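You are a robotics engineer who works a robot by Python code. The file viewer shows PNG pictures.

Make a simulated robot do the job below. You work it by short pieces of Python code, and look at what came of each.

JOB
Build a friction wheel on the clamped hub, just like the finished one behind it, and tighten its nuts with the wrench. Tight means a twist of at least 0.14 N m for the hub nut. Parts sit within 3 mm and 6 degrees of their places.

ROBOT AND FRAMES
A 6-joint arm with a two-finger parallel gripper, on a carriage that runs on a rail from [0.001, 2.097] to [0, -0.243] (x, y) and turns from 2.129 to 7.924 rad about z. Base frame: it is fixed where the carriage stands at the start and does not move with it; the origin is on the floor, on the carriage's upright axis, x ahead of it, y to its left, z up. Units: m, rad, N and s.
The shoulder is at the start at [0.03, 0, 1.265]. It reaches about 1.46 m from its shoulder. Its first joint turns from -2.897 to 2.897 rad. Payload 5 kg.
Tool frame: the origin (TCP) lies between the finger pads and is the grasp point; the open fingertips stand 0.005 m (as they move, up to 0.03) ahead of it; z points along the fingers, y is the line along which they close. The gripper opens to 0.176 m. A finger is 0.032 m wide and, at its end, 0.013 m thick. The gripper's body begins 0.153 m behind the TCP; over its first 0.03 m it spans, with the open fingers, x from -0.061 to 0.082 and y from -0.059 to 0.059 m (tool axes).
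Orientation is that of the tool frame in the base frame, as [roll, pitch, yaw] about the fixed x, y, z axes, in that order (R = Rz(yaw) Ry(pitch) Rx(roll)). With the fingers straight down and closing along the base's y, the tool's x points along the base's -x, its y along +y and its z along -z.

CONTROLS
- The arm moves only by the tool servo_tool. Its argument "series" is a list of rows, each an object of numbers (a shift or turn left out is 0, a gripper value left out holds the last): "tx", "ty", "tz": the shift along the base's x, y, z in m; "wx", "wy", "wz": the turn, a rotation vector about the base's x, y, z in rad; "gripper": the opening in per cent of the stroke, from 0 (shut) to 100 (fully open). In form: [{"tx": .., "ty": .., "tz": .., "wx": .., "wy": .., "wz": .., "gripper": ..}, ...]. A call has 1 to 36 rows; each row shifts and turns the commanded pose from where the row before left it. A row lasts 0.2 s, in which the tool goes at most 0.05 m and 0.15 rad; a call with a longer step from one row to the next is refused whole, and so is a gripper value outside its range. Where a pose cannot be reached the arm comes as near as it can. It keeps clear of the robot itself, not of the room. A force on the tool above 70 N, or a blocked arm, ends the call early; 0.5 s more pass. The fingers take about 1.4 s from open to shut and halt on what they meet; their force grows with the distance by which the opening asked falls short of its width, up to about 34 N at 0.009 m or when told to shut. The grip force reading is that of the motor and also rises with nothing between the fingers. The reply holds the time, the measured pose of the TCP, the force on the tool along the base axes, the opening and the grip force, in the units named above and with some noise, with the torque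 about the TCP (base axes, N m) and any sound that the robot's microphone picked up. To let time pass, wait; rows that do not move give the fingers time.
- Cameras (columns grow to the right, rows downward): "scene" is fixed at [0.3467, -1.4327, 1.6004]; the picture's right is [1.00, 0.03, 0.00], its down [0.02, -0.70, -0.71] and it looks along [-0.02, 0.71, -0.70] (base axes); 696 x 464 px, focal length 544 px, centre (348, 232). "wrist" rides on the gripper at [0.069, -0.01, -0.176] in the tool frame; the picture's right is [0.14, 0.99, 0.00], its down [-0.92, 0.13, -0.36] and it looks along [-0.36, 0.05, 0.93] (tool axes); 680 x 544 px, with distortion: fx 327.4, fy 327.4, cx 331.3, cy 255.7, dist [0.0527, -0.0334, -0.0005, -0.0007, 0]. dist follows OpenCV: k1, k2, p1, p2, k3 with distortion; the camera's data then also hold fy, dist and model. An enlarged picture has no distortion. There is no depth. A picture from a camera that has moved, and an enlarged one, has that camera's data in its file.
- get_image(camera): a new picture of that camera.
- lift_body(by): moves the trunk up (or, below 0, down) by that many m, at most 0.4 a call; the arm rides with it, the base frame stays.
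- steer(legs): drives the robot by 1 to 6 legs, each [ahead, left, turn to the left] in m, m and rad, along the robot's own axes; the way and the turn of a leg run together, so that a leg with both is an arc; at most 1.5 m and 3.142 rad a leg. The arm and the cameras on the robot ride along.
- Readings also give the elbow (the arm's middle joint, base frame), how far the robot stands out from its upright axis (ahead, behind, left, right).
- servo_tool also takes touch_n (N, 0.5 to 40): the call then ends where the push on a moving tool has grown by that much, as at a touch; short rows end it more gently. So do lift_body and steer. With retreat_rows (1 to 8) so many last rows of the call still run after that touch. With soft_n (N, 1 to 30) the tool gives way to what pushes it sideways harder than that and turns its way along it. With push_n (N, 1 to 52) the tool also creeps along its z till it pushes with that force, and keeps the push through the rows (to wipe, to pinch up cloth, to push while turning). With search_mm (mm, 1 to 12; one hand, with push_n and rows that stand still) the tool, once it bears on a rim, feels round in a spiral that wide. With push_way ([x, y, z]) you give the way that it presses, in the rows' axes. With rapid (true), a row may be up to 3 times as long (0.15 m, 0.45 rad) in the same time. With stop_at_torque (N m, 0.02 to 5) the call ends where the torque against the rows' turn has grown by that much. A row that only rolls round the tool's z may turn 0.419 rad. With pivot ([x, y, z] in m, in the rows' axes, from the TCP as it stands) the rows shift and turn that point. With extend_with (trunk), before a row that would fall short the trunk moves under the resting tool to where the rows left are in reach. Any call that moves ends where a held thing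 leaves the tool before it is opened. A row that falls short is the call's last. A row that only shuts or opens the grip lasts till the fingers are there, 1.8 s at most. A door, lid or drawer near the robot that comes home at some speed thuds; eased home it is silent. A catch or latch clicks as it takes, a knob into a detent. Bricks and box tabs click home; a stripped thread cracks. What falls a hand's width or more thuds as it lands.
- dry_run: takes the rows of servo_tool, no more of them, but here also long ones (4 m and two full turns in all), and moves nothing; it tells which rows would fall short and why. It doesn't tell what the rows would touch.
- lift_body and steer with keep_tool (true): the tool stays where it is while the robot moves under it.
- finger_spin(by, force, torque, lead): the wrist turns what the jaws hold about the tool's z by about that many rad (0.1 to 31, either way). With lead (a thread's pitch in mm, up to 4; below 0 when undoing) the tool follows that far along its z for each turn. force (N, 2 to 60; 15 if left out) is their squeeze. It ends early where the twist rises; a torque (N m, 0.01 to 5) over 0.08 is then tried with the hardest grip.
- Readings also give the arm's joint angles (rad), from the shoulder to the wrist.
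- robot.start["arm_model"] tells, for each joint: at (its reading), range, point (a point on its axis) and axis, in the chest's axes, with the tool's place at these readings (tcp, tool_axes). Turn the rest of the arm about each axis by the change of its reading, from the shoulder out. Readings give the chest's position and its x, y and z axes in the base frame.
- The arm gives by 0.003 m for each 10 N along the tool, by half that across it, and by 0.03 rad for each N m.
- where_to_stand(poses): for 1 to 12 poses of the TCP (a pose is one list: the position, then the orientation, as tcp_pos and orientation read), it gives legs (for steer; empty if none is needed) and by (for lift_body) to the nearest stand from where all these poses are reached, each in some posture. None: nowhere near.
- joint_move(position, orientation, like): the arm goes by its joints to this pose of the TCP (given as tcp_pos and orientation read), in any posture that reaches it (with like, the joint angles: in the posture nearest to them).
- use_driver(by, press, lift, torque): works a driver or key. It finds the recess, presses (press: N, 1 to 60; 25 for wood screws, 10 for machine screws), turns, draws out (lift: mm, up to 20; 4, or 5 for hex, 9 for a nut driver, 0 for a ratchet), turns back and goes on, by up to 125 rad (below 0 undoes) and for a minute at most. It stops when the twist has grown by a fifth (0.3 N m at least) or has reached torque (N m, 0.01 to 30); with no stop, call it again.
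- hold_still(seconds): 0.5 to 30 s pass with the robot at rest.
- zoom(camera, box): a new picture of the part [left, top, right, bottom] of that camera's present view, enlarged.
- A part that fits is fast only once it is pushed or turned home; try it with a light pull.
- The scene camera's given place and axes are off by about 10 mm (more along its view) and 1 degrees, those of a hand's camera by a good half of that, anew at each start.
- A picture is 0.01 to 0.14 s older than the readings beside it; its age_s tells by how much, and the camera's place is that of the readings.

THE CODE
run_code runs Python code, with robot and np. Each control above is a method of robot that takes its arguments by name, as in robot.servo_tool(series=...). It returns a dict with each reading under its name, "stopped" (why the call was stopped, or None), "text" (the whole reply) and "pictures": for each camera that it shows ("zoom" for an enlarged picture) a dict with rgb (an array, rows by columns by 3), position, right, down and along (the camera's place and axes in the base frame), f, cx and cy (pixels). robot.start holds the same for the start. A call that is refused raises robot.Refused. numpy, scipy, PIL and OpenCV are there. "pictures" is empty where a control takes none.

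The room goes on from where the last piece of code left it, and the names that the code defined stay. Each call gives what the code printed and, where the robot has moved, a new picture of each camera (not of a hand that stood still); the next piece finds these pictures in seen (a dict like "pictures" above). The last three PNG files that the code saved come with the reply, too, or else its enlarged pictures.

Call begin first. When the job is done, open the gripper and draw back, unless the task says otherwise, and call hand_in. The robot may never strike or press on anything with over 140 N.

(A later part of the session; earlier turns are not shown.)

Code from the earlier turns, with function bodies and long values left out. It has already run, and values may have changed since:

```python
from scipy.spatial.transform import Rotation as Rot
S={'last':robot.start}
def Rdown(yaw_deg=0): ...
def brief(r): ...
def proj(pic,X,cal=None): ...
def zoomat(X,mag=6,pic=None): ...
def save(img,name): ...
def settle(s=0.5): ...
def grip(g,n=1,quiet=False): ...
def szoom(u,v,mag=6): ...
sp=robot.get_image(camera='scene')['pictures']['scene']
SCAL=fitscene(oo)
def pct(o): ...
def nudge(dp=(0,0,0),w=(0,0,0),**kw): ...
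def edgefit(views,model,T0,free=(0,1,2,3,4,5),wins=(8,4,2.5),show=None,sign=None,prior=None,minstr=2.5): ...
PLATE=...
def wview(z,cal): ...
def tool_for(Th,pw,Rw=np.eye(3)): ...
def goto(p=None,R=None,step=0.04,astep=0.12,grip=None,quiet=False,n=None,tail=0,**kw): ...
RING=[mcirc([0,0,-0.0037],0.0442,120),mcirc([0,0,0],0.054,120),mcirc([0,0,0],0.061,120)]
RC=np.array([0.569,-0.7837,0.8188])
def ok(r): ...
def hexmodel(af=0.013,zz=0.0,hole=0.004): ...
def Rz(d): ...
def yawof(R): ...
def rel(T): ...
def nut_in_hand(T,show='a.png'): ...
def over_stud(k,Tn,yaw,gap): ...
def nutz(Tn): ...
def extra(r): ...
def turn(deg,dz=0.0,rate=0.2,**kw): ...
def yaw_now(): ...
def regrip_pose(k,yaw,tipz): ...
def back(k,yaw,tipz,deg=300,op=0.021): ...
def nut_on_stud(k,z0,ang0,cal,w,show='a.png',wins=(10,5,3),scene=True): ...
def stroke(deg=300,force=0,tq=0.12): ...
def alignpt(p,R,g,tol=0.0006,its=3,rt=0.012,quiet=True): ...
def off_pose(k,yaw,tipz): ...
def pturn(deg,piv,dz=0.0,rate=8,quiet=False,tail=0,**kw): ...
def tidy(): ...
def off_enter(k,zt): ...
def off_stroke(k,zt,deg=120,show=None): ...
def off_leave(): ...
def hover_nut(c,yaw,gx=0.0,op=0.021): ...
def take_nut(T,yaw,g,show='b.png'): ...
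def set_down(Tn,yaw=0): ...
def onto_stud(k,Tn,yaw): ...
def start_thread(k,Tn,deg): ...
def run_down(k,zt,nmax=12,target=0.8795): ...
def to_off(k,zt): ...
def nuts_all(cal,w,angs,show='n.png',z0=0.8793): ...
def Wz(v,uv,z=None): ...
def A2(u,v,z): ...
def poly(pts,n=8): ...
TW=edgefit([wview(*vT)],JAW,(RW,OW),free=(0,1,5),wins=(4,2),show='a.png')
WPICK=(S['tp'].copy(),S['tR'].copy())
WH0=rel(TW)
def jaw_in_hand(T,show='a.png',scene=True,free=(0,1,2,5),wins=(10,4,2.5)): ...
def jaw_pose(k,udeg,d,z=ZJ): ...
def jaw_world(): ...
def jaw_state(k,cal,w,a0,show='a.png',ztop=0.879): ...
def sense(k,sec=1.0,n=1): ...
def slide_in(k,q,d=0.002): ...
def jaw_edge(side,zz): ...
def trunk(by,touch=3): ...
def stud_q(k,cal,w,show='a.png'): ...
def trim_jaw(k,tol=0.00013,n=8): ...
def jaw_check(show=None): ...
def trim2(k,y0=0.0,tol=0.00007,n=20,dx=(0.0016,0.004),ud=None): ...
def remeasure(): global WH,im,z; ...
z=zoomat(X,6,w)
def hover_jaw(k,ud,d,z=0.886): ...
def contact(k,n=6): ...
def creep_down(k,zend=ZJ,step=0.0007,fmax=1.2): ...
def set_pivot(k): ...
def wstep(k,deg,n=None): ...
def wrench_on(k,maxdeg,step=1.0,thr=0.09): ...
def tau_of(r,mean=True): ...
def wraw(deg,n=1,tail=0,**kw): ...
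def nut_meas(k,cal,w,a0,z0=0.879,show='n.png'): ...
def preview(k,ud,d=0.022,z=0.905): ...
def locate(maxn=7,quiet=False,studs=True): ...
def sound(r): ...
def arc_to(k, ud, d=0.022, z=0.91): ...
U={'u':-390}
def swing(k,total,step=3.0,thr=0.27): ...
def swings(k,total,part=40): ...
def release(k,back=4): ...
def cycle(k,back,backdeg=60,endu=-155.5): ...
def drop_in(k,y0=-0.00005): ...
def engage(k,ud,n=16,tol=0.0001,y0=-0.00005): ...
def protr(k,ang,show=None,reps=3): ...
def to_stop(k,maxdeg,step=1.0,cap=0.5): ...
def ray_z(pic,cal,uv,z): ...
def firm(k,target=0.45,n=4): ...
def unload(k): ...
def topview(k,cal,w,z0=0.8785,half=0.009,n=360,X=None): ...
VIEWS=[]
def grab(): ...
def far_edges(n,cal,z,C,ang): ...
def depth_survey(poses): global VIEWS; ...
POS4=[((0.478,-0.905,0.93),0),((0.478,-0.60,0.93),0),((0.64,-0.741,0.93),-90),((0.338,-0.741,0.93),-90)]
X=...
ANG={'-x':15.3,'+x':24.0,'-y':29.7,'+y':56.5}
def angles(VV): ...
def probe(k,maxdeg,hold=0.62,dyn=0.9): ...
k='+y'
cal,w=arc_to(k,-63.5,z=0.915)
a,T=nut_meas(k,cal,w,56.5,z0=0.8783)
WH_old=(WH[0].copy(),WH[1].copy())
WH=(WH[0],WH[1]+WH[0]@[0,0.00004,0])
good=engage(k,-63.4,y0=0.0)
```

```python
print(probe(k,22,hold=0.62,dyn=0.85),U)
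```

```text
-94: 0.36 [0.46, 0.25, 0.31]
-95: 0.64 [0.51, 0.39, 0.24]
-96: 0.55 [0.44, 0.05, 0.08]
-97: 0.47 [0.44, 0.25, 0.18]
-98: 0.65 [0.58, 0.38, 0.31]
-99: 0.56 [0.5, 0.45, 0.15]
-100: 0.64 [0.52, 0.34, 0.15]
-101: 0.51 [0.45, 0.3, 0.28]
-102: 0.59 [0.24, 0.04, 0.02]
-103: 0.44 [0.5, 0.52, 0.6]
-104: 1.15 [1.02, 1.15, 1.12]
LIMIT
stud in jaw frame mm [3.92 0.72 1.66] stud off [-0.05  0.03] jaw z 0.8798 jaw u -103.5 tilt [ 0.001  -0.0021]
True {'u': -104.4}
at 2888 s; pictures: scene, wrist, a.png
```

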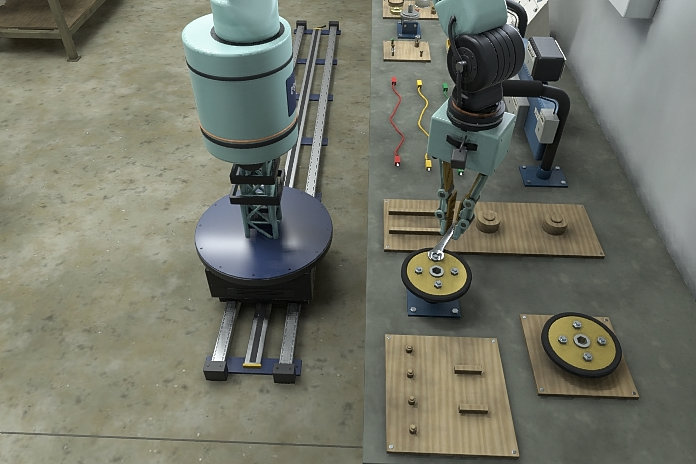

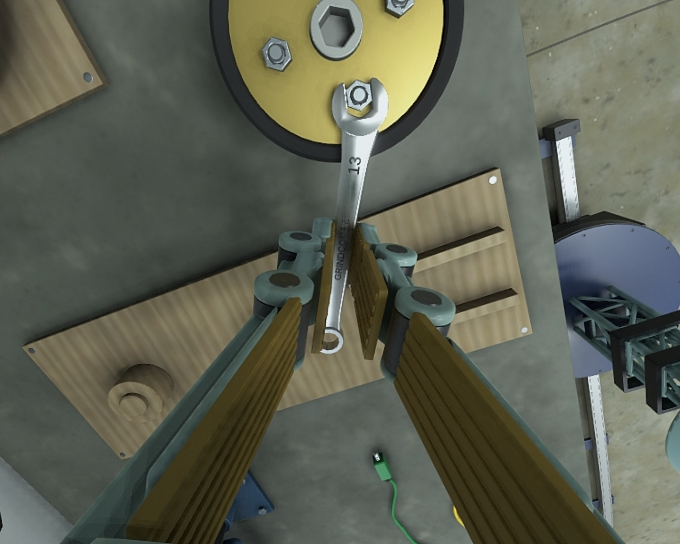

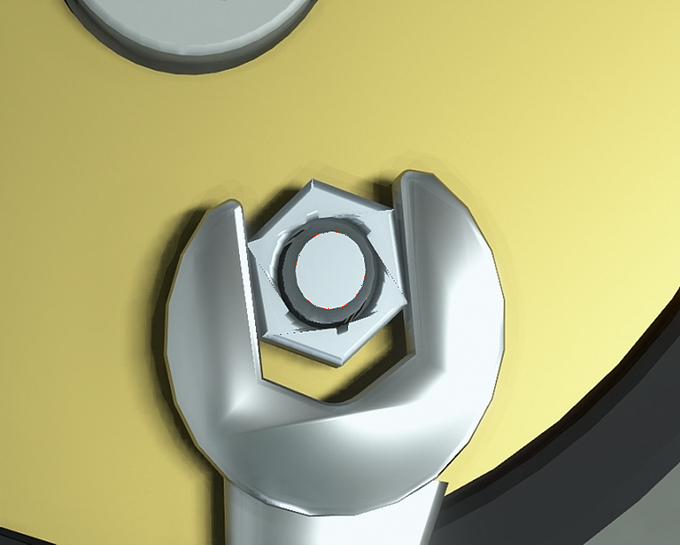

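```python
unload(k)
cal,w=release(k,0)
cal,w=arc_to(k,-115)
a,T=nut_meas(k,cal,w,21,z0=0.8783);print('+y',a);ANG['+y']=a
k='+x'
cal,w=arc_to(k,-156)
a,T=nut_meas(k,cal,w,24,z0=0.8783);print('+x',a)
def backcheck(k,nb=12):
    set_pivot(k);out=[];H=[]
    for i in range(nb):
        r=wraw(1,1);U['u']+=1;t0=tau_of(r,False)[0];r2=settle(0.5);t1=tau_of(r2)[0];H.append((t0,t1))
        out.append(f'{S["ang"]:.0f}: {t0:.2f} {t1:.2f}'+''.join(sound(r)+sound(r2)))
        if abs(t1)>0.6: break
    print(' | '.join(out));print('loosening mean',np.mean(H[4:],0).round(3))
    cal,w=locate(quiet=True);q=stud_q(k,cal,w,None)
good=engage(k,-156.0,y0=0.0);print(good)
if good:
    backcheck(k,12)
    print(to_stop(k,24,cap=0.6),U)
```

```text
unloaded after 2 0.03 [-0.04 -0.42  0.  ]
stud in jaw frame mm [3.68 0.26 1.3 ] stud off [-0.05  0.08] jaw z 0.8801 jaw u -100.6 tilt [-0.0037  0.0006]
before lift -0.015 [ 0.37 -0.2  -0.28]
after lift [ 0.11  0.45 -0.66]
locate ['c1', 'c2', 'c3', 'b2'] e [0.002 0.003 0.003 0.002] true [ 0.5504 -0.6366  0.926 ] true-read [ 1.0004 -0.2468  0.7978] true-cmd [ 1.9816  1.2543 -1.2977] rot-cmd [-6.162   1.0735  4.9147]
edgefit p [ 0.4887 -0.7205  0.8783] rotvec deg [ 0.      0.     -0.2902] med px 0.34 n 72
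+y 20.70984377768288
locate ['b2', 'c3', 'a3', 'b3', 'b1'] e [0.007 0.021 0.017 0.027 0.01 ] true [ 0.6207 -0.7308  0.9258] true-read [-0.3678  0.2709  1.0928] true-cmd [ 1.3362  0.4157 -1.264 ] rot-cmd [-3.5409 -0.4879  2.4062]
edgefit p [ 0.52   -0.752   0.8783] rotvec deg [0.     0.     0.0783] med px 0.15 n 46
+x 24.078331739324344
20 lines; stud in jaw frame mm [ 4.55  0.08 -4.95] stud off [-0.04  0.07] jaw z 0.8864 jaw u -156.1 tilt [-0.0024 -0.0028]
stud in jaw frame mm [4.45 0.07 1.54] stud off [-0.06  0.06] jaw z 0.8799 jaw u -156.1 tilt [-0.0026 -0.0028]
   F [ 0.01 -0.02 -0.49] None
stud in jaw frame mm [4.45 0.07 1.51] stud off [-0.05  0.06] jaw z 0.8799 jaw u -156.1 tilt [-0.0025 -0.0029]
stud in jaw frame mm [3.4  0.13 1.66] stud off [-0.03  0.09] jaw z 0.8798 jaw u -156.0 tilt [-0.002  -0.0022]
(np.float64(-0.057079395023553414), array([ 0.09, -0.91, -0.69]), array([-0.01,  0.  ,  0.02]))
True
-155: -0.01 -0.01 | -154: 0.04 0.01 | -153: -0.09 0.04 | -152: 0.00 0.04 | -151: -0.04 -0.06 | -150: -0.15 -0.07 | -149: -0.03 -0.03 | -148: -0.14 -0.15 | -147: -0.06 -0.09 | -146: -0.20 -0.02 | -145: -0.06 -0.11 | -144: -0.09 -0.02
loosening mean [-0.098 -0.069]
stud in jaw frame mm [ 3.37 -0.08  1.3 ] stud off [-0.05  0.05] jaw z 0.8801 jaw u -144.1 tilt [-0.0001 -0.0037]
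-145: -0.00 -0.01 | -146: 0.04 -0.01 | -147: -0.04 -0.02 | -148: -0.05 0.01 | -149: -0.02 -0.01 | -150: -0.01 0.03 | -151: 0.18 0.03 | -152: 0.18 0.21 | -153: 0.03 0.14 | -154: 0.22 0.06 | -155: 0.20 0.10 | -156: 0.30 0.18 | -157: 0.23 0.03 | -158: 0.17 0.08 | -159: 0.26 0.13 | -160: 0.76 0.64 | held [0.6  0.62 0.63] | STOPPED FIRM
stud in jaw frame mm [3.77 0.41 1.5 ] stud off [-0.04  0.07] jaw z 0.8799 jaw u -160.0 tilt [ 0.0024 -0.0038]
True {'u': -160.0}
at 2965 s; pictures: scene, wrist, n.png, b.png, a.png
```

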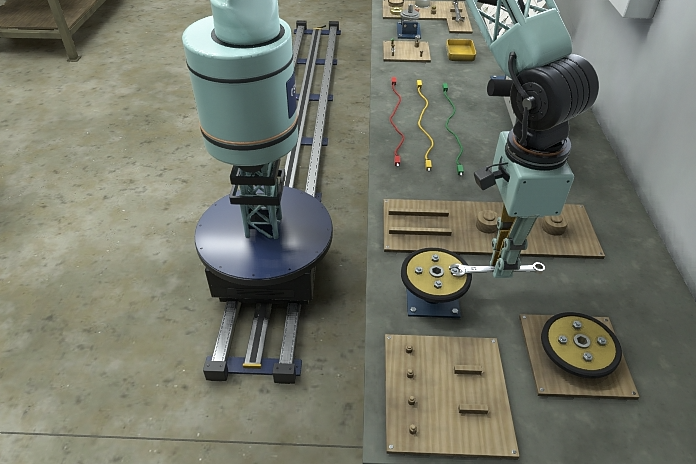

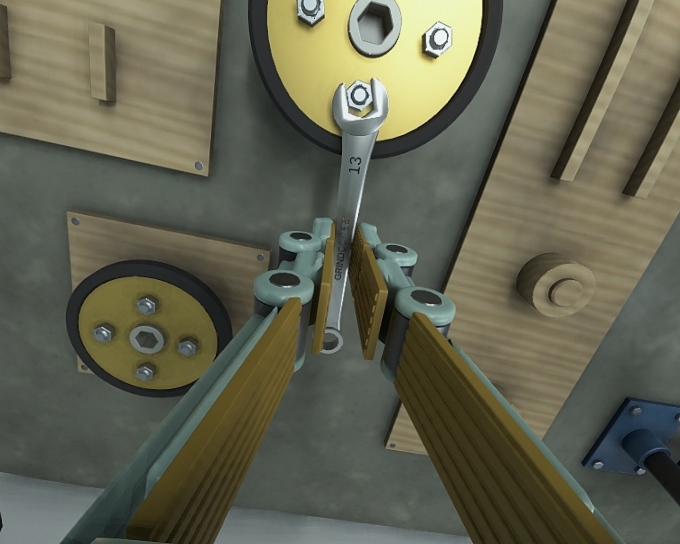

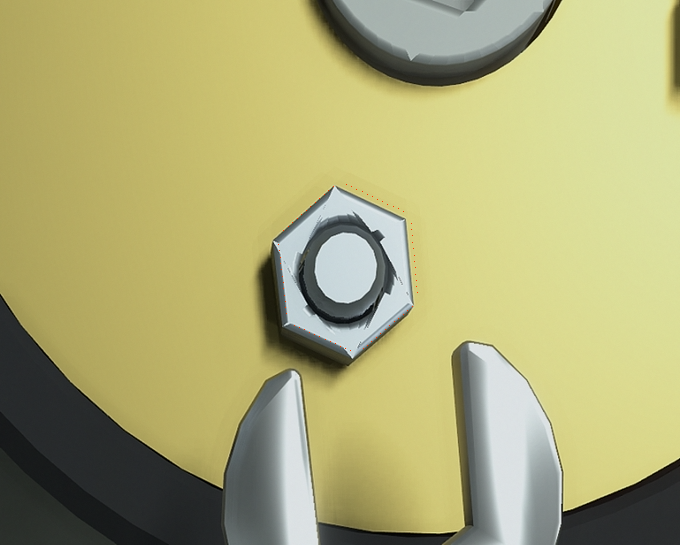

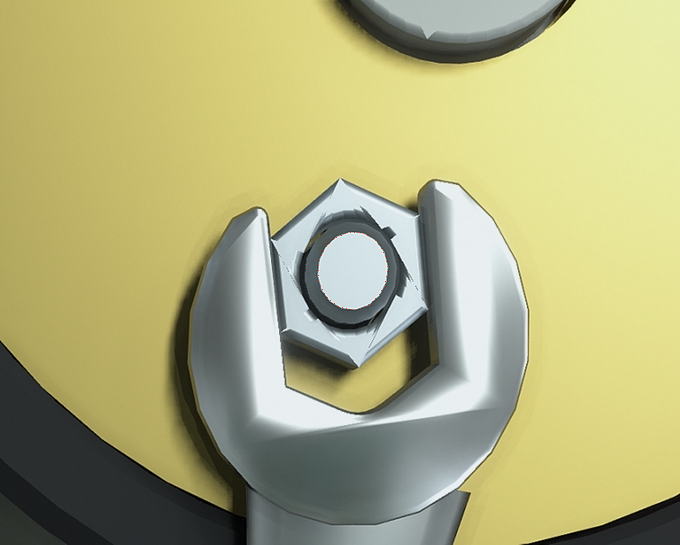

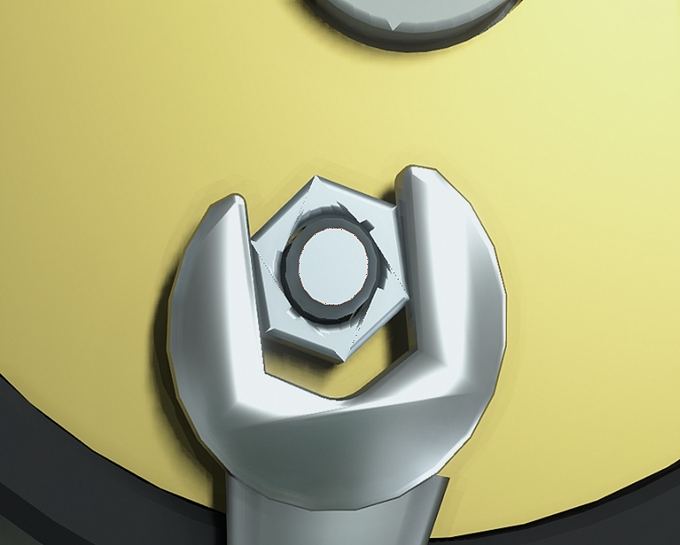

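```python
print(firm(k,target=0.6,n=1))
unload(k)
cal,w=release(k,0)
cal,w=arc_to(k,-170)
a,T=nut_meas(k,cal,w,24,z0=0.8783);print('+x',a)
k='-x'
cal,w=arc_to(k,-284.8,z=0.915)
a,T=nut_meas(k,cal,w,15.2,z0=0.8783);print('-x',a)
good=engage(k,-284.8,y0=0.0);print(good)
if good: print(probe(k,12,hold=0.62,dyn=0.85),U)
```

```text
firm -160.7 [0.79, 0.85, 0.89] []
True
unloaded after 2 -0.05 [ 0.03 -0.58  0.08]
stud in jaw frame mm [3.31 0.32 1.69] stud off [-0.06  0.09] jaw z 0.8797 jaw u -157.0 tilt [-0.002  -0.0052]
before lift -0.005 [ 0.42 -0.83 -0.92]
after lift [-0.07  0.11 -0.62]
locate ['a3', 'b1', 'b3', 'c4'] e [0.003 0.006 0.003 0.001] true [ 0.6236 -0.7544  0.9255] true-read [-0.0717  0.1186  2.1549] true-cmd [ 0.825   0.1493 -1.3801] rot-cmd [-3.199   3.6596  7.6575]
edgefit p [ 0.52   -0.752   0.8783] rotvec deg [ 0.      0.     -0.1078] med px 0.06 n 47
+x 23.892246403335722
locate ['a3', 'a4', 'b1', 'b2'] e [0.001 0.006 0.011 0.004] true [ 0.4113 -0.8429  0.9309] true-read [-0.5274  1.382   1.4   ] true-cmd [ 1.085   2.0986 -1.2392] rot-cmd [6.2285 3.9213 7.2035]
edgefit p [ 0.4567 -0.7523  0.8783] rotvec deg [0.     0.     0.4039] med px 0.44 n 72
-x 15.603854780336512
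4 lines; stud in jaw frame mm [ 5.02  0.03 -5.73] stud off [0.07 0.06] jaw z 0.8871 jaw u 75.3 tilt [-0.0029  0.0016]
stud in jaw frame mm [ 4.77 -0.09  1.18] stud off [0.11 0.03] jaw z 0.8802 jaw u 75.3 tilt [-0.0028  0.0017]
   F [ 0.   -0.11 -0.87] None
stud in jaw frame mm [ 4.77 -0.09  1.19] stud off [0.09 0.03] jaw z 0.8802 jaw u 75.3 tilt [-0.0029  0.0017]
stud in jaw frame mm [ 3.87 -0.24  1.49] stud off [0.02 0.02] jaw z 0.8799 jaw u 75.3 tilt [-0.0033  0.0016]
(np.float64(0.014107109509576676), array([ 0.47,  0.03, -0.98]), array([ 0.02, -0.02, -0.02]))
True
74: 0.02 [-0.01, -0.02, 0.01]
73: -0.06 [-0.04, 0.04, 0.01]
72: 0.06 [0.04, 0.04, 0.06]
71: 0.30 [0.26, 0.25, 0.26]
70: 0.73 [0.91, 0.93, 1.13]
LIMIT
stud in jaw frame mm [3.47 0.61 1.3 ] stud off [0.03 0.01] jaw z 0.8801 jaw u 71.0 tilt [-0.0036 -0.002 ]
True {'u': -289.8}
at 3012 s; pictures: scene, wrist, n.png, b.png, a.png
```

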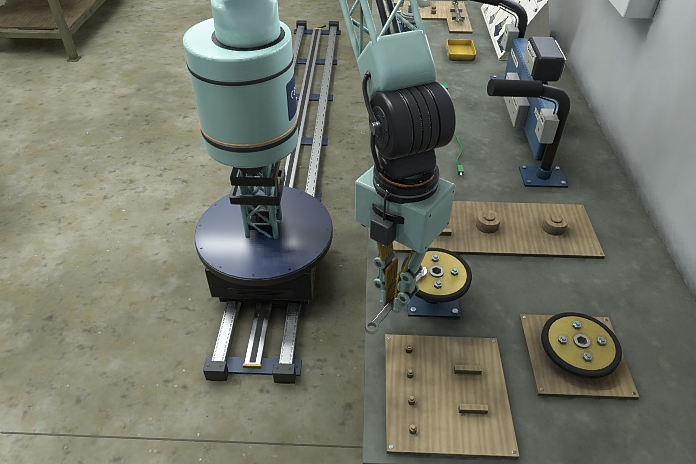

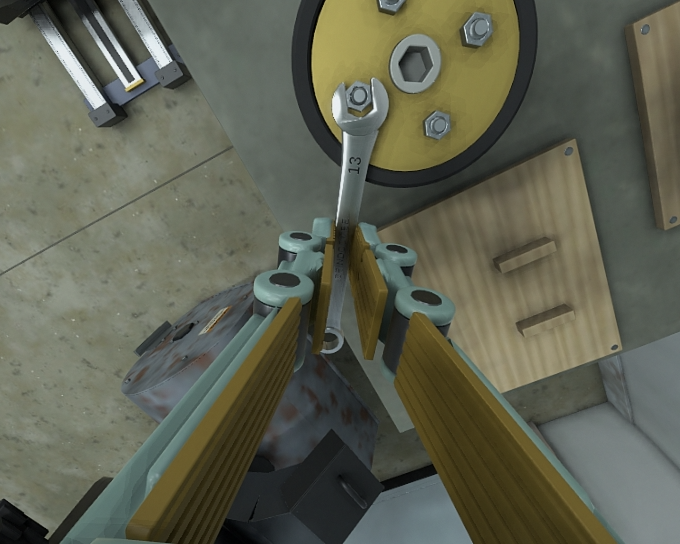

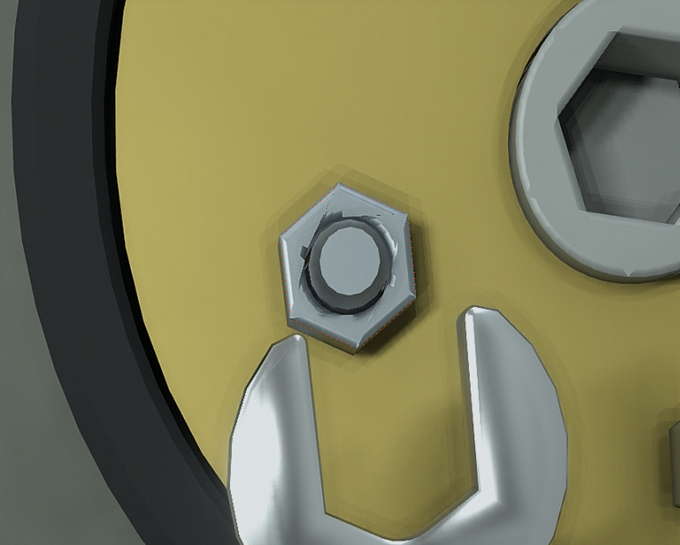

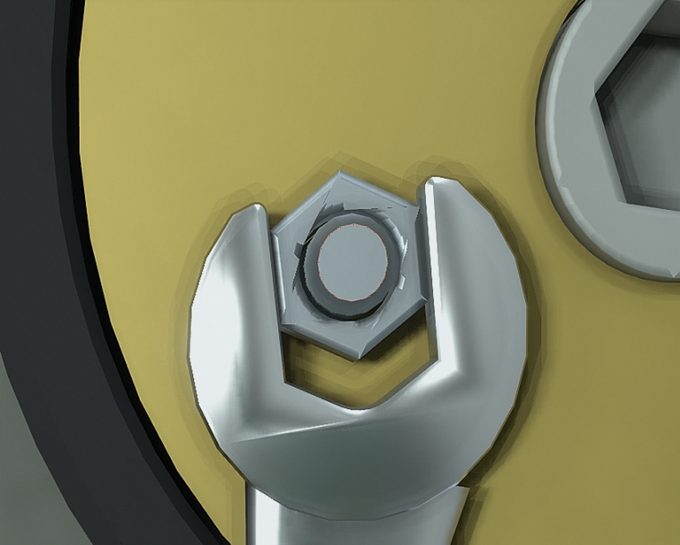

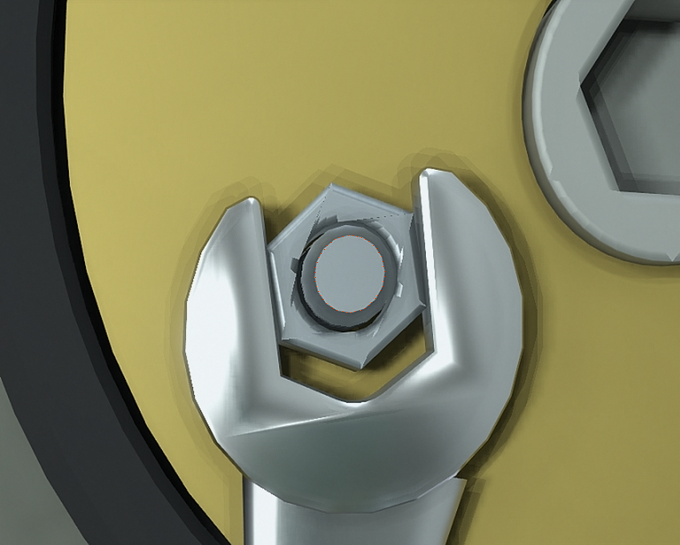

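```python
unload(k)
cal,w=release(k,0)
ANG={'-x':15.2,'+x':23.9,'-y':15.0,'+y':20.7}
depth_survey(POS4[::-1])
print(angles(VIEWS))
print('TW',TW,'WPICK',WPICK,'WH0',WH0,'WH',WH)
pT,RT=tool_for(WH,TW[1],TW[0]);print(pT,Rot.from_matrix(RT@WPICK[1].T).as_rotvec())
```

```text
unloaded after 2 -0.15 [-0.01  0.17 -0.02]
stud in jaw frame mm [3.68 0.1  1.43] stud off [0.04 0.02] jaw z 0.88 jaw u 74.2 tilt [ 0.0008 -0.0032]
before lift -0.0 [-0.17  0.17 -0.77]
after lift [ 0.23 -0.19 -0.98]
['-x', '+x', '-y', '+y'] [ 0.3237 -0.6718  1.1034]
['-x', '+x', '-y', '+y'] [ 0.6248 -0.6727  1.1034]
['-x', '+x', '-y', '+y'] [ 0.4121 -0.6151  1.104 ]
['-x', '+x', '-y', '+y'] [ 0.4114 -0.9187  1.1041]
-x dz 0.091 ecc 0.003 0.002 rms 0.009
+x dz 0.160 ecc -0.001 0.001 rms 0.006
-y dz 0.128 ecc 0.001 -0.006 rms 0.012
+y dz 0.135 ecc 0.007 0.002 rms 0.01
{'-x': 15.04, '+x': 23.87, '-y': 15.35, '+y': 20.66}
TW (array([[ 0.2108,  0.9775,  0.    ],
       [-0.9775,  0.2108,  0.    ],
       [ 0.    ,  0.    ,  1.    ]]), array([ 0.5211, -1.0243,  0.8282])) WPICK (array([ 0.5231, -0.9442,  0.8444]), array([[-0.0321, -0.9995, -0.0025],
       [-0.9995,  0.0321,  0.0047],
       [-0.0046,  0.0026, -1.    ]])) WH0 (array([[ 0.9702, -0.2421, -0.0046],
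       [-0.2421, -0.9703,  0.0026],
       [-0.0051, -0.0014, -1.    ]]), array([ 0.0802, -0.0006,  0.0158])) WH (array([[ 0.9626, -0.2711, -0.0027],
       [-0.2711, -0.9626,  0.0027],
       [-0.0033, -0.0019, -1.    ]]), array([ 0.0818, -0.0018,  0.0155]))
[ 0.5245 -0.9426  0.844 ] [-0.0019  0.0002 -0.03  ]
at 3038 s; pictures: scene, wrist, 10707_zoom.png, 10708_zoom.png, 10709_zoom.png
```

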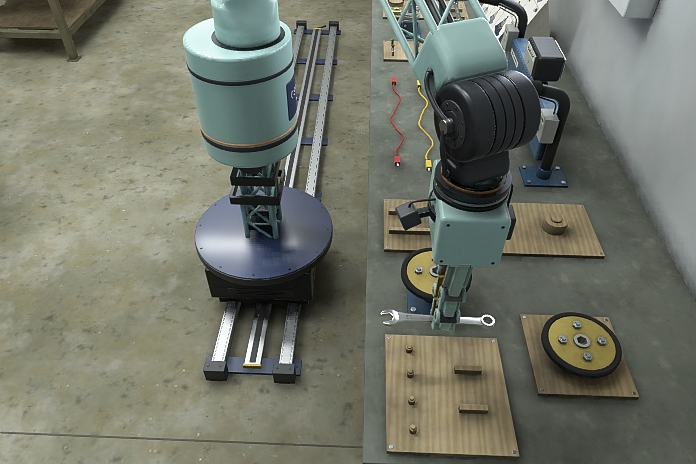

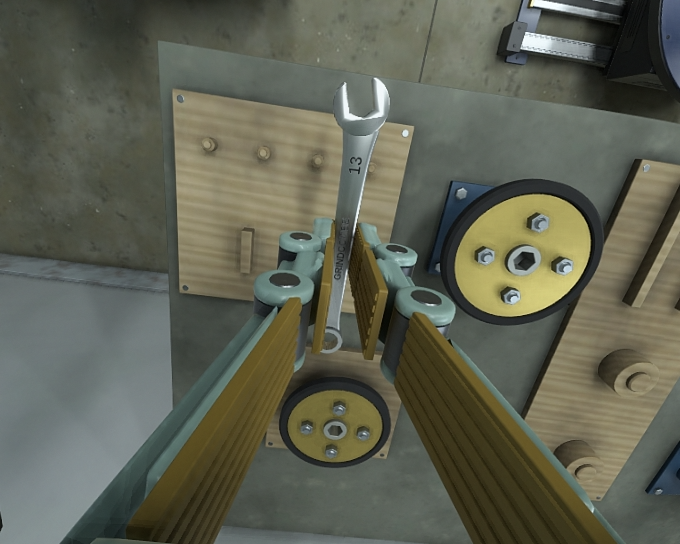

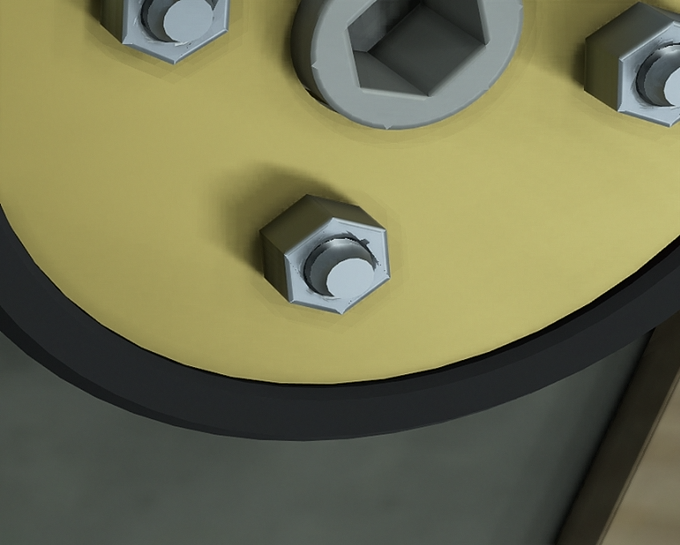

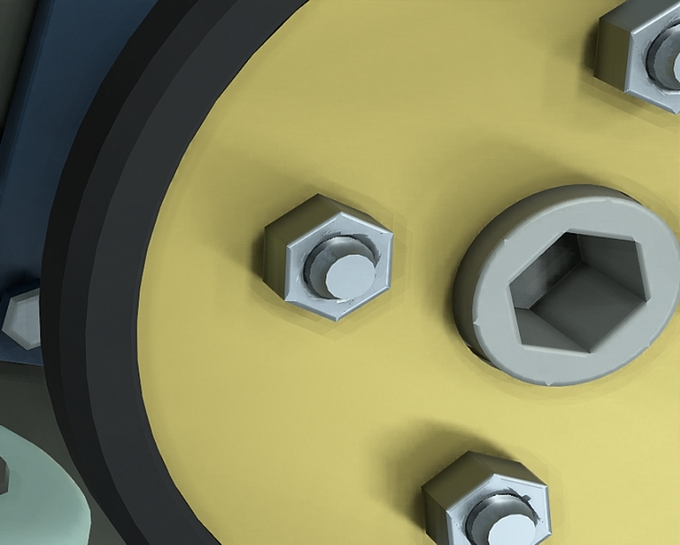

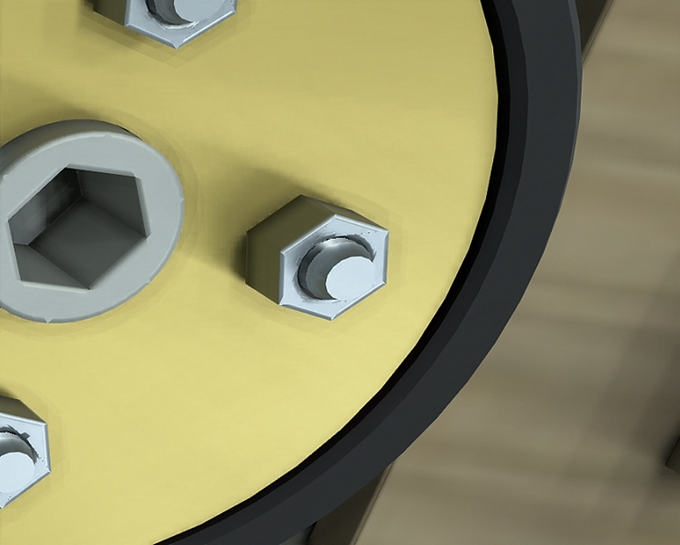

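```python
cal,w=locate(quiet=True)
RP=Rdown(87.3)
pT=TW[1]-RP@WH[1];print(pT)
r=goto([pT[0],pT[1],0.95],Rdown(45),step=0.03,astep=0.12,quiet=True);assert ok(r)
r=goto([pT[0],pT[1],0.93],RP,step=0.03,astep=0.12);assert ok(r)
r=goto([pT[0],pT[1],0.865],step=0.015,touch_n=4);assert ok(r)
settle(0.6);cal,w=locate()
cal,w=alignpt(np.r_[pT[:2],0.856],RP,np.zeros(3),tol=0.001,rt=0.008,its=3)
print(jaw_world(),S['last']['joint angles'],S['last']['text'].split('\n')[-8:])
zs=szoom(*proj(sp,np.r_[pT[:2],0.83],SCAL)[0],3.5);save(zs['rgb'],'a.png')
```

```text
[ 0.5232 -0.9425  0.8437]
t 3042.2 pos [ 0.5251 -0.9432  0.9297] ori [-3.138 -0.009 -1.619] F [-0.1 -0.8 -0.9] T [ 0.04  0.   -0.01] open 0.0138 gf 33.7 stopped None
t 3045.3 pos [ 0.5237 -0.9422  0.8637] ori [-3.138 -0.007 -1.614] F [ 0.2  0.  -0.5] T [ 0.01 -0.03  0.02] open 0.0138 gf 33.2 stopped None
locate ['a2', 'b1', 'b2', 'a4', 'a1'] e [0.023 0.016 0.018 0.043 0.011] true [ 0.5249 -0.9411  0.865 ] true-read [1.0916 1.1003 1.3539] true-cmd [ 1.6549  1.4302 -0.0461] rot-cmd [-7.1941 -3.2483  2.2887]
aligned: err mm [-0.17 -0.52  0.36] rot mrad [-1.9  3.1 -2.4] its 1
(array([[ 0.2278,  0.9737, -0.0057],
       [-0.9737,  0.2278,  0.0009],
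       [ 0.0022,  0.0053,  1.    ]]), array([ 0.5216, -1.0238,  0.84  ])) [1.089, 1.19, 0.0, 0.822, 0.003, 1.129, -2.618] ['gripper_force: 33.2', 'joint angles: [1.089, 1.19, 0.0, 0.822, 0.003, 1.129, -2.618]', 'elbow: [0.3196, -0.5466, 1.3496]', 'trunk travel left (down, up): [-0.114, 0.236]', 'robot x, y, heading: [-0.0014, -0.0014, 0.002]', 'stands out: [0.586, 0.247, 2.327, 1.033]', 'chest position: [0.0007, 0.0001, 1.1496]', 'chest axes: [[1.0, 0.0, 0.0], [0.0, 1.0, 0.0], [0.0, 0.0, 1.0]]']
at 3048 s; pictures: scene, wrist, a.png
```

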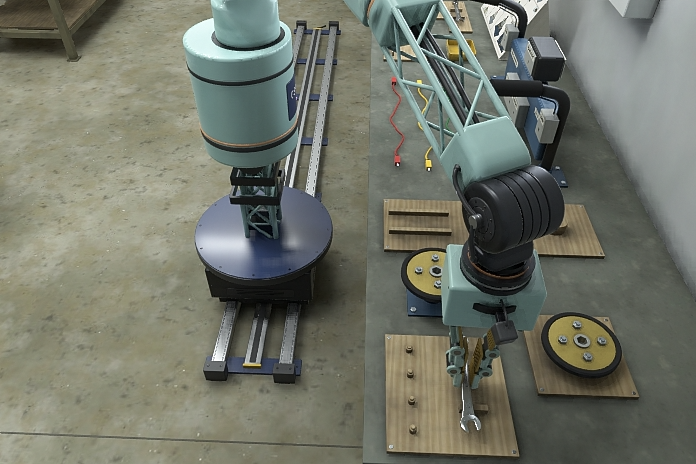

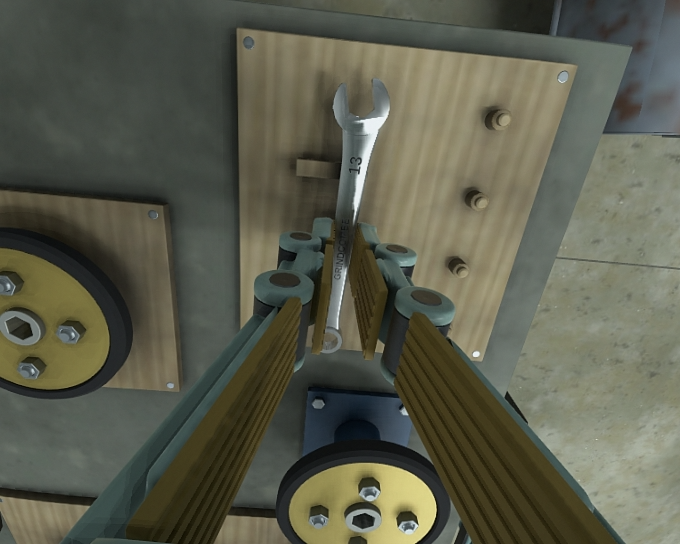

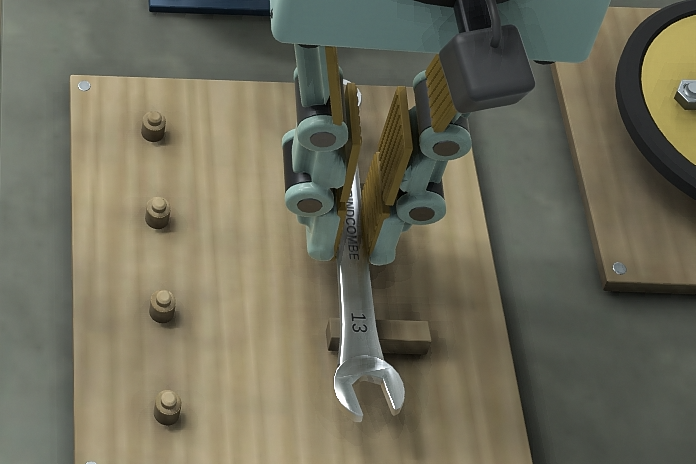

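```python
r=nudge([0.002,0,-0.008],step=0.002,touch_n=3);assert ok(r)
for i in range(8):
    r=nudge([0,0,-0.001],step=0.001,quiet=True);r=settle(0.7);F=np.array(r['mean force']);print(i,r['tcp_pos'],F,r['ft_torque'])
    if F[2]>0.6: break
cal,w=locate();print(jaw_world()[1])
```

```text
t 3049.1 pos [ 0.5239 -0.9433  0.8466] ori [-3.14   0.    -1.612] F [-0.1  0.3 -0.1] T [ 0.05 -0.03  0.06] open 0.0138 gf 32.9 stopped None
0 [0.5242, -0.943, 0.8454] [ 0.17 -0.18 -0.5 ] [0.02, 0.02, -0.02]
1 [0.5242, -0.9431, 0.8453] [0.28 0.16 0.02] [0.03, 0.01, 0.03]
2 [0.5242, -0.9431, 0.8452] [ 0.21 -0.09  2.24] [0.11, 0.01, 0.01]
locate ['a2', 'b1', 'b2', 'a4', 'a1'] e [0.013 0.02  0.005 0.033 0.013] true [ 0.5247 -0.9421  0.8463] true-read [0.5452 1.006  1.1027] true-cmd [1.167  1.866  1.2543] rot-cmd [-3.0252 -6.5476  4.5339]
[ 0.5229 -1.0238  0.8304]
at 3053 s; pictures: scene, wrist, 10767_zoom.png, 10768_zoom.png, 10769_zoom.png
```

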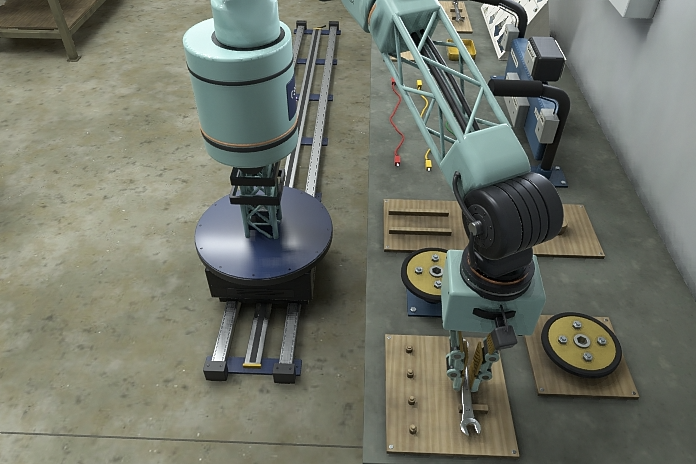

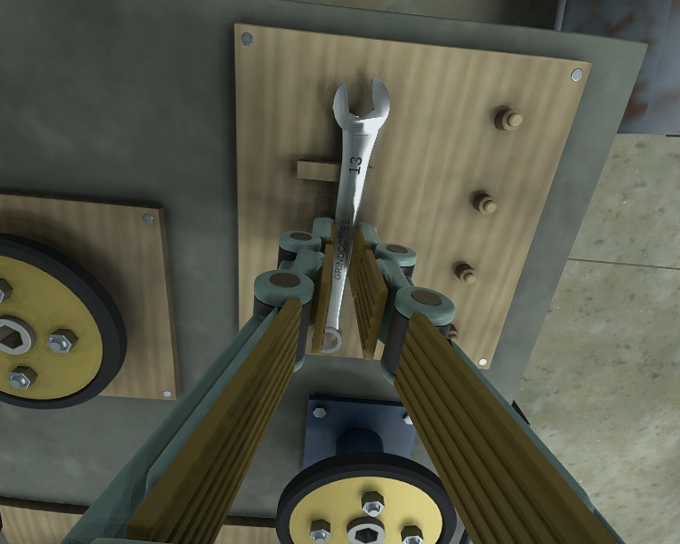

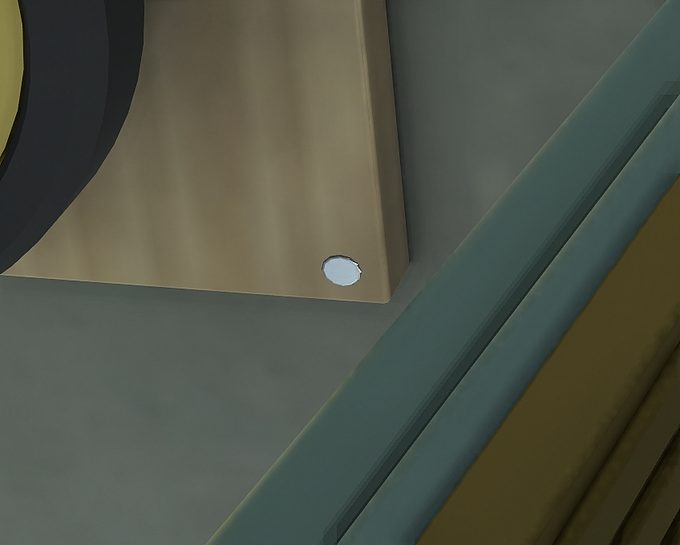

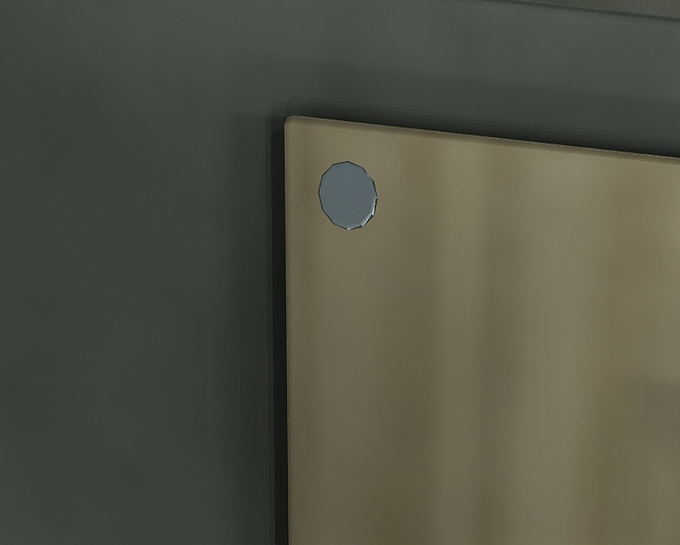

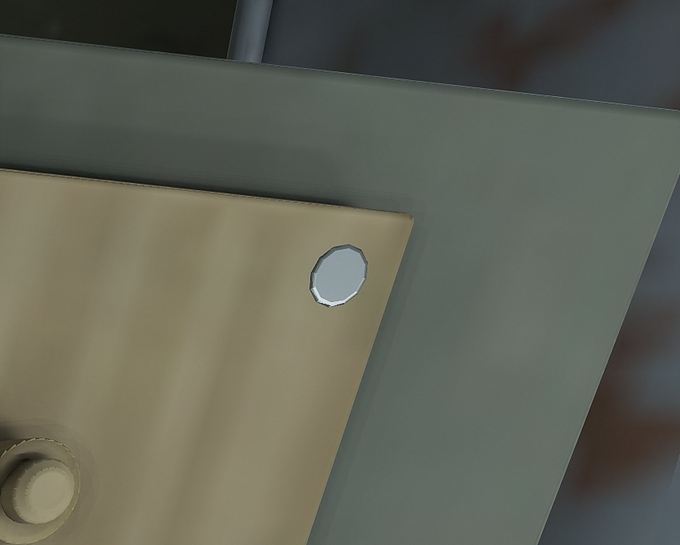

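```python
r=grip(pct(0.028),6);brief(r);print(sound(r))
r=settle(0.7);print(r['mean force'],r['opening'],sound(r))
r=nudge([0,0,0.04],step=0.005,touch_n=3);print(sound(r))
r=nudge([0,0,0.05],step=0.02)
settle(0.5);cal,w=locate()
zs=szoom(*proj(sp,np.r_[pT[:2],0.83],SCAL)[0],3.5);save(zs['rgb'],'a.png')
```

```text
t 3054.9 pos [ 0.5254 -0.9428  0.844 ] ori [-3.14   0.002 -1.612] F [-0.1 -0.7 -0.4] T [0.02 0.01 0.  ] open 0.0276 gf 0.0 stopped None
t 3054.9 pos [ 0.5254 -0.9428  0.844 ] ori [-3.14   0.002 -1.612] F [-0.1 -0.7 -0.4] T [0.02 0.01 0.  ] open 0.0276 gf 0.0 stopped None
[]
[-0.07, 0.09, -0.24] 0.0276 []
t 3057.8 pos [ 0.5248 -0.9443  0.8826] ori [-3.139  0.002 -1.612] F [ 1.  -0.9  0. ] T [0.02 0.   0.  ] open 0.0276 gf 0.0 stopped None
[]
t 3058.9 pos [ 0.5245 -0.9431  0.9327] ori [-3.139  0.    -1.612] F [-0.1  0.2 -0.8] T [-0.04  0.06  0.04] open 0.0276 gf 0.1 stopped None
locate ['b2', 'b1', 'a4', 'c1', 'a1', 'b4', 'b3'] e [0.029 0.018 0.061 0.012 0.015 0.017 0.023] true [ 0.5247 -0.9416  0.9345] true-read [0.1642 1.3504 1.7888] true-cmd [ 1.086   2.3104 -0.5597] rot-cmd [-3.1307 -6.9303  4.564 ]
at 3059 s; pictures: scene, wrist, a.png
```

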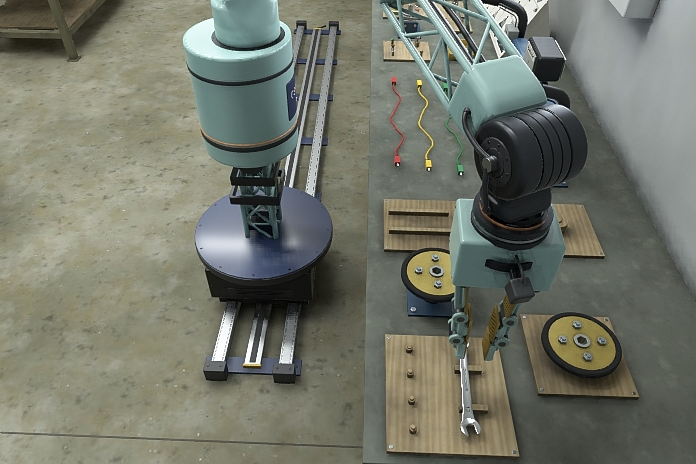

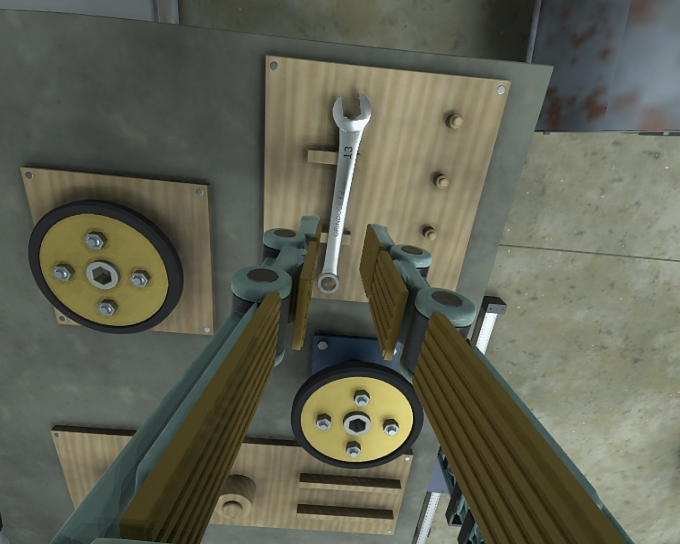

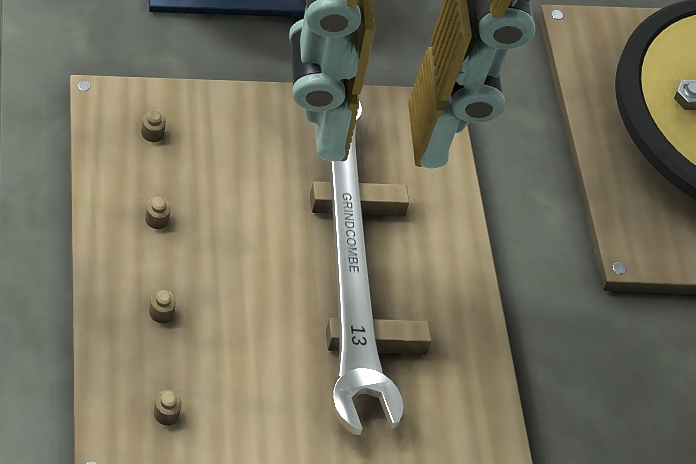

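```python
r=goto([0.52,-0.90,1.0],Rdown(45),step=0.03,astep=0.12,grip=100,quiet=True);assert ok(r)
r=goto([0.56,-0.76,0.99],Rdown(0),step=0.03,astep=0.12,grip=100);assert ok(r)
settle(0.8);cal,w=locate()
X=np.array([0.4886,-0.7523,0.8727]);z=zoomat(X,3,w);zs=szoom(436,272,7)
T=edgefit([wview(z,cal),wview(zs,SCAL)],PLATE[:1],(np.eye(3),X),free=(0,1,2,3,4),wins=(5,3,2))
try:
    print('RC',RC)
except Exception as e: print(e)
save(z['rgb'],'a.png')
im0=robot.start['pictures']['scene']['rgb'];im1=robot.get_image(camera='scene')['pictures']['scene']['rgb']
save(np.hstack([im0,im1]),'b.png')
a_=szoom(436,280,5)['rgb'];b_=szoom(582,350,5)['rgb'];save(np.hstack([a_,b_]),'c.png')
```

```text
Traceback (most recent call last):
  File "code172", line 1, in <module>
    r=goto([0.52,-0.90,1.0],Rdown(45),step=0.03,astep=0.12,grip=100,quiet=True);assert ok(r)
                                                                                       ~~^^^
AssertionError
at 3061 s; pictures: scene, wrist
```

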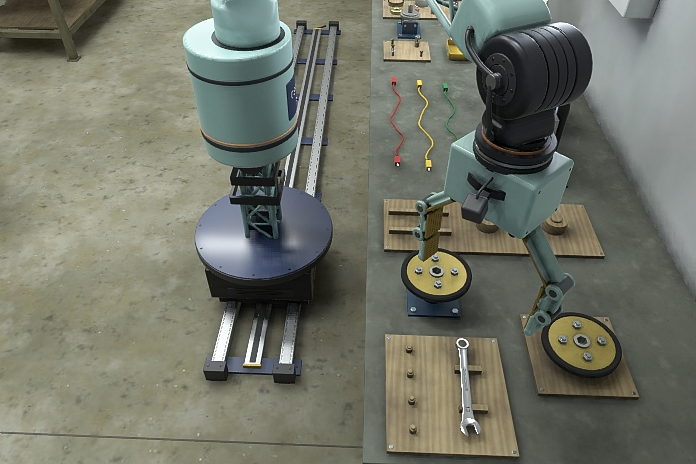

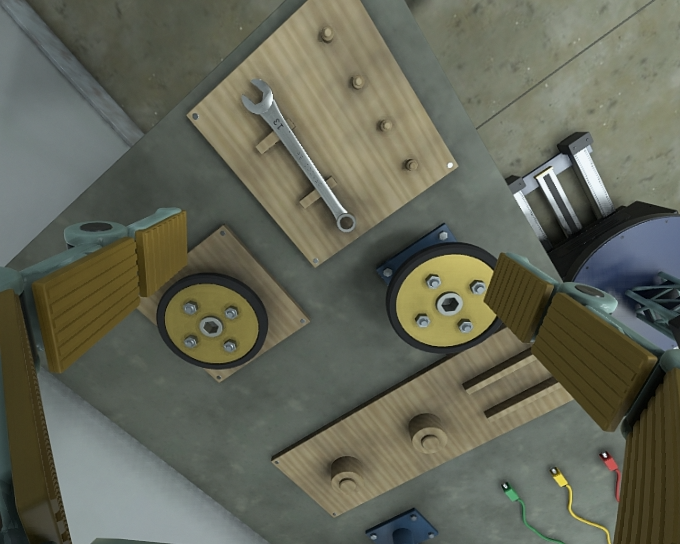

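```python
r=goto([0.56,-0.76,0.99],Rdown(0),step=0.03,astep=0.12,grip=100);assert not r['stopped']
settle(0.8);cal,w=locate()
X=np.array([0.4886,-0.7523,0.8727]);z=zoomat(X,3,w);zs=szoom(436,272,7)
T=edgefit([wview(z,cal),wview(zs,SCAL)],PLATE[:1],(np.eye(3),X),free=(0,1,2,3,4),wins=(5,3,2))
print('RING',RING if np.size(RING[0])<20 else type(RING),'RC',RC)
save(z['rgb'],'a.png')
im0=robot.start['pictures']['scene']['rgb'];im1=robot.get_image(camera='scene')['pictures']['scene']['rgb']
save(np.hstack([im0,im1]),'b.png')
a_=szoom(436,280,5)['rgb'];b_=szoom(582,350,5)['rgb'];save(np.hstack([a_,b_]),'c.png')
```

```text
t 3063.1 pos [ 0.5604 -0.76    0.9883] ori [-3.134 -0.006 -3.14 ] F [-0.6  1.   0. ] T [ 0.02 -0.02  0.01] open 0.1753 gf 0.0 stopped None
locate ['b2', 'a3', 'b4', 'c3', 'b3', 'c4', 'c1'] e [0.015 0.044 0.07  0.034 0.016 0.033 0.007] true [ 0.5613 -0.7591  0.9892] true-read [0.901  0.7005 0.6393] true-cmd [ 1.301   0.9005 -0.7607] rot-cmd [-3.0136  3.0853  5.8467]
edgefit p [ 0.4889 -0.7521  0.8724] rotvec deg [ 0.1155 -0.1086 -0.    ] med px 0.22 n 240
RING <class 'list'> RC [ 0.569  -0.7837  0.8188]
at 3064 s; pictures: scene, wrist, a.png, b.png, c.png
```

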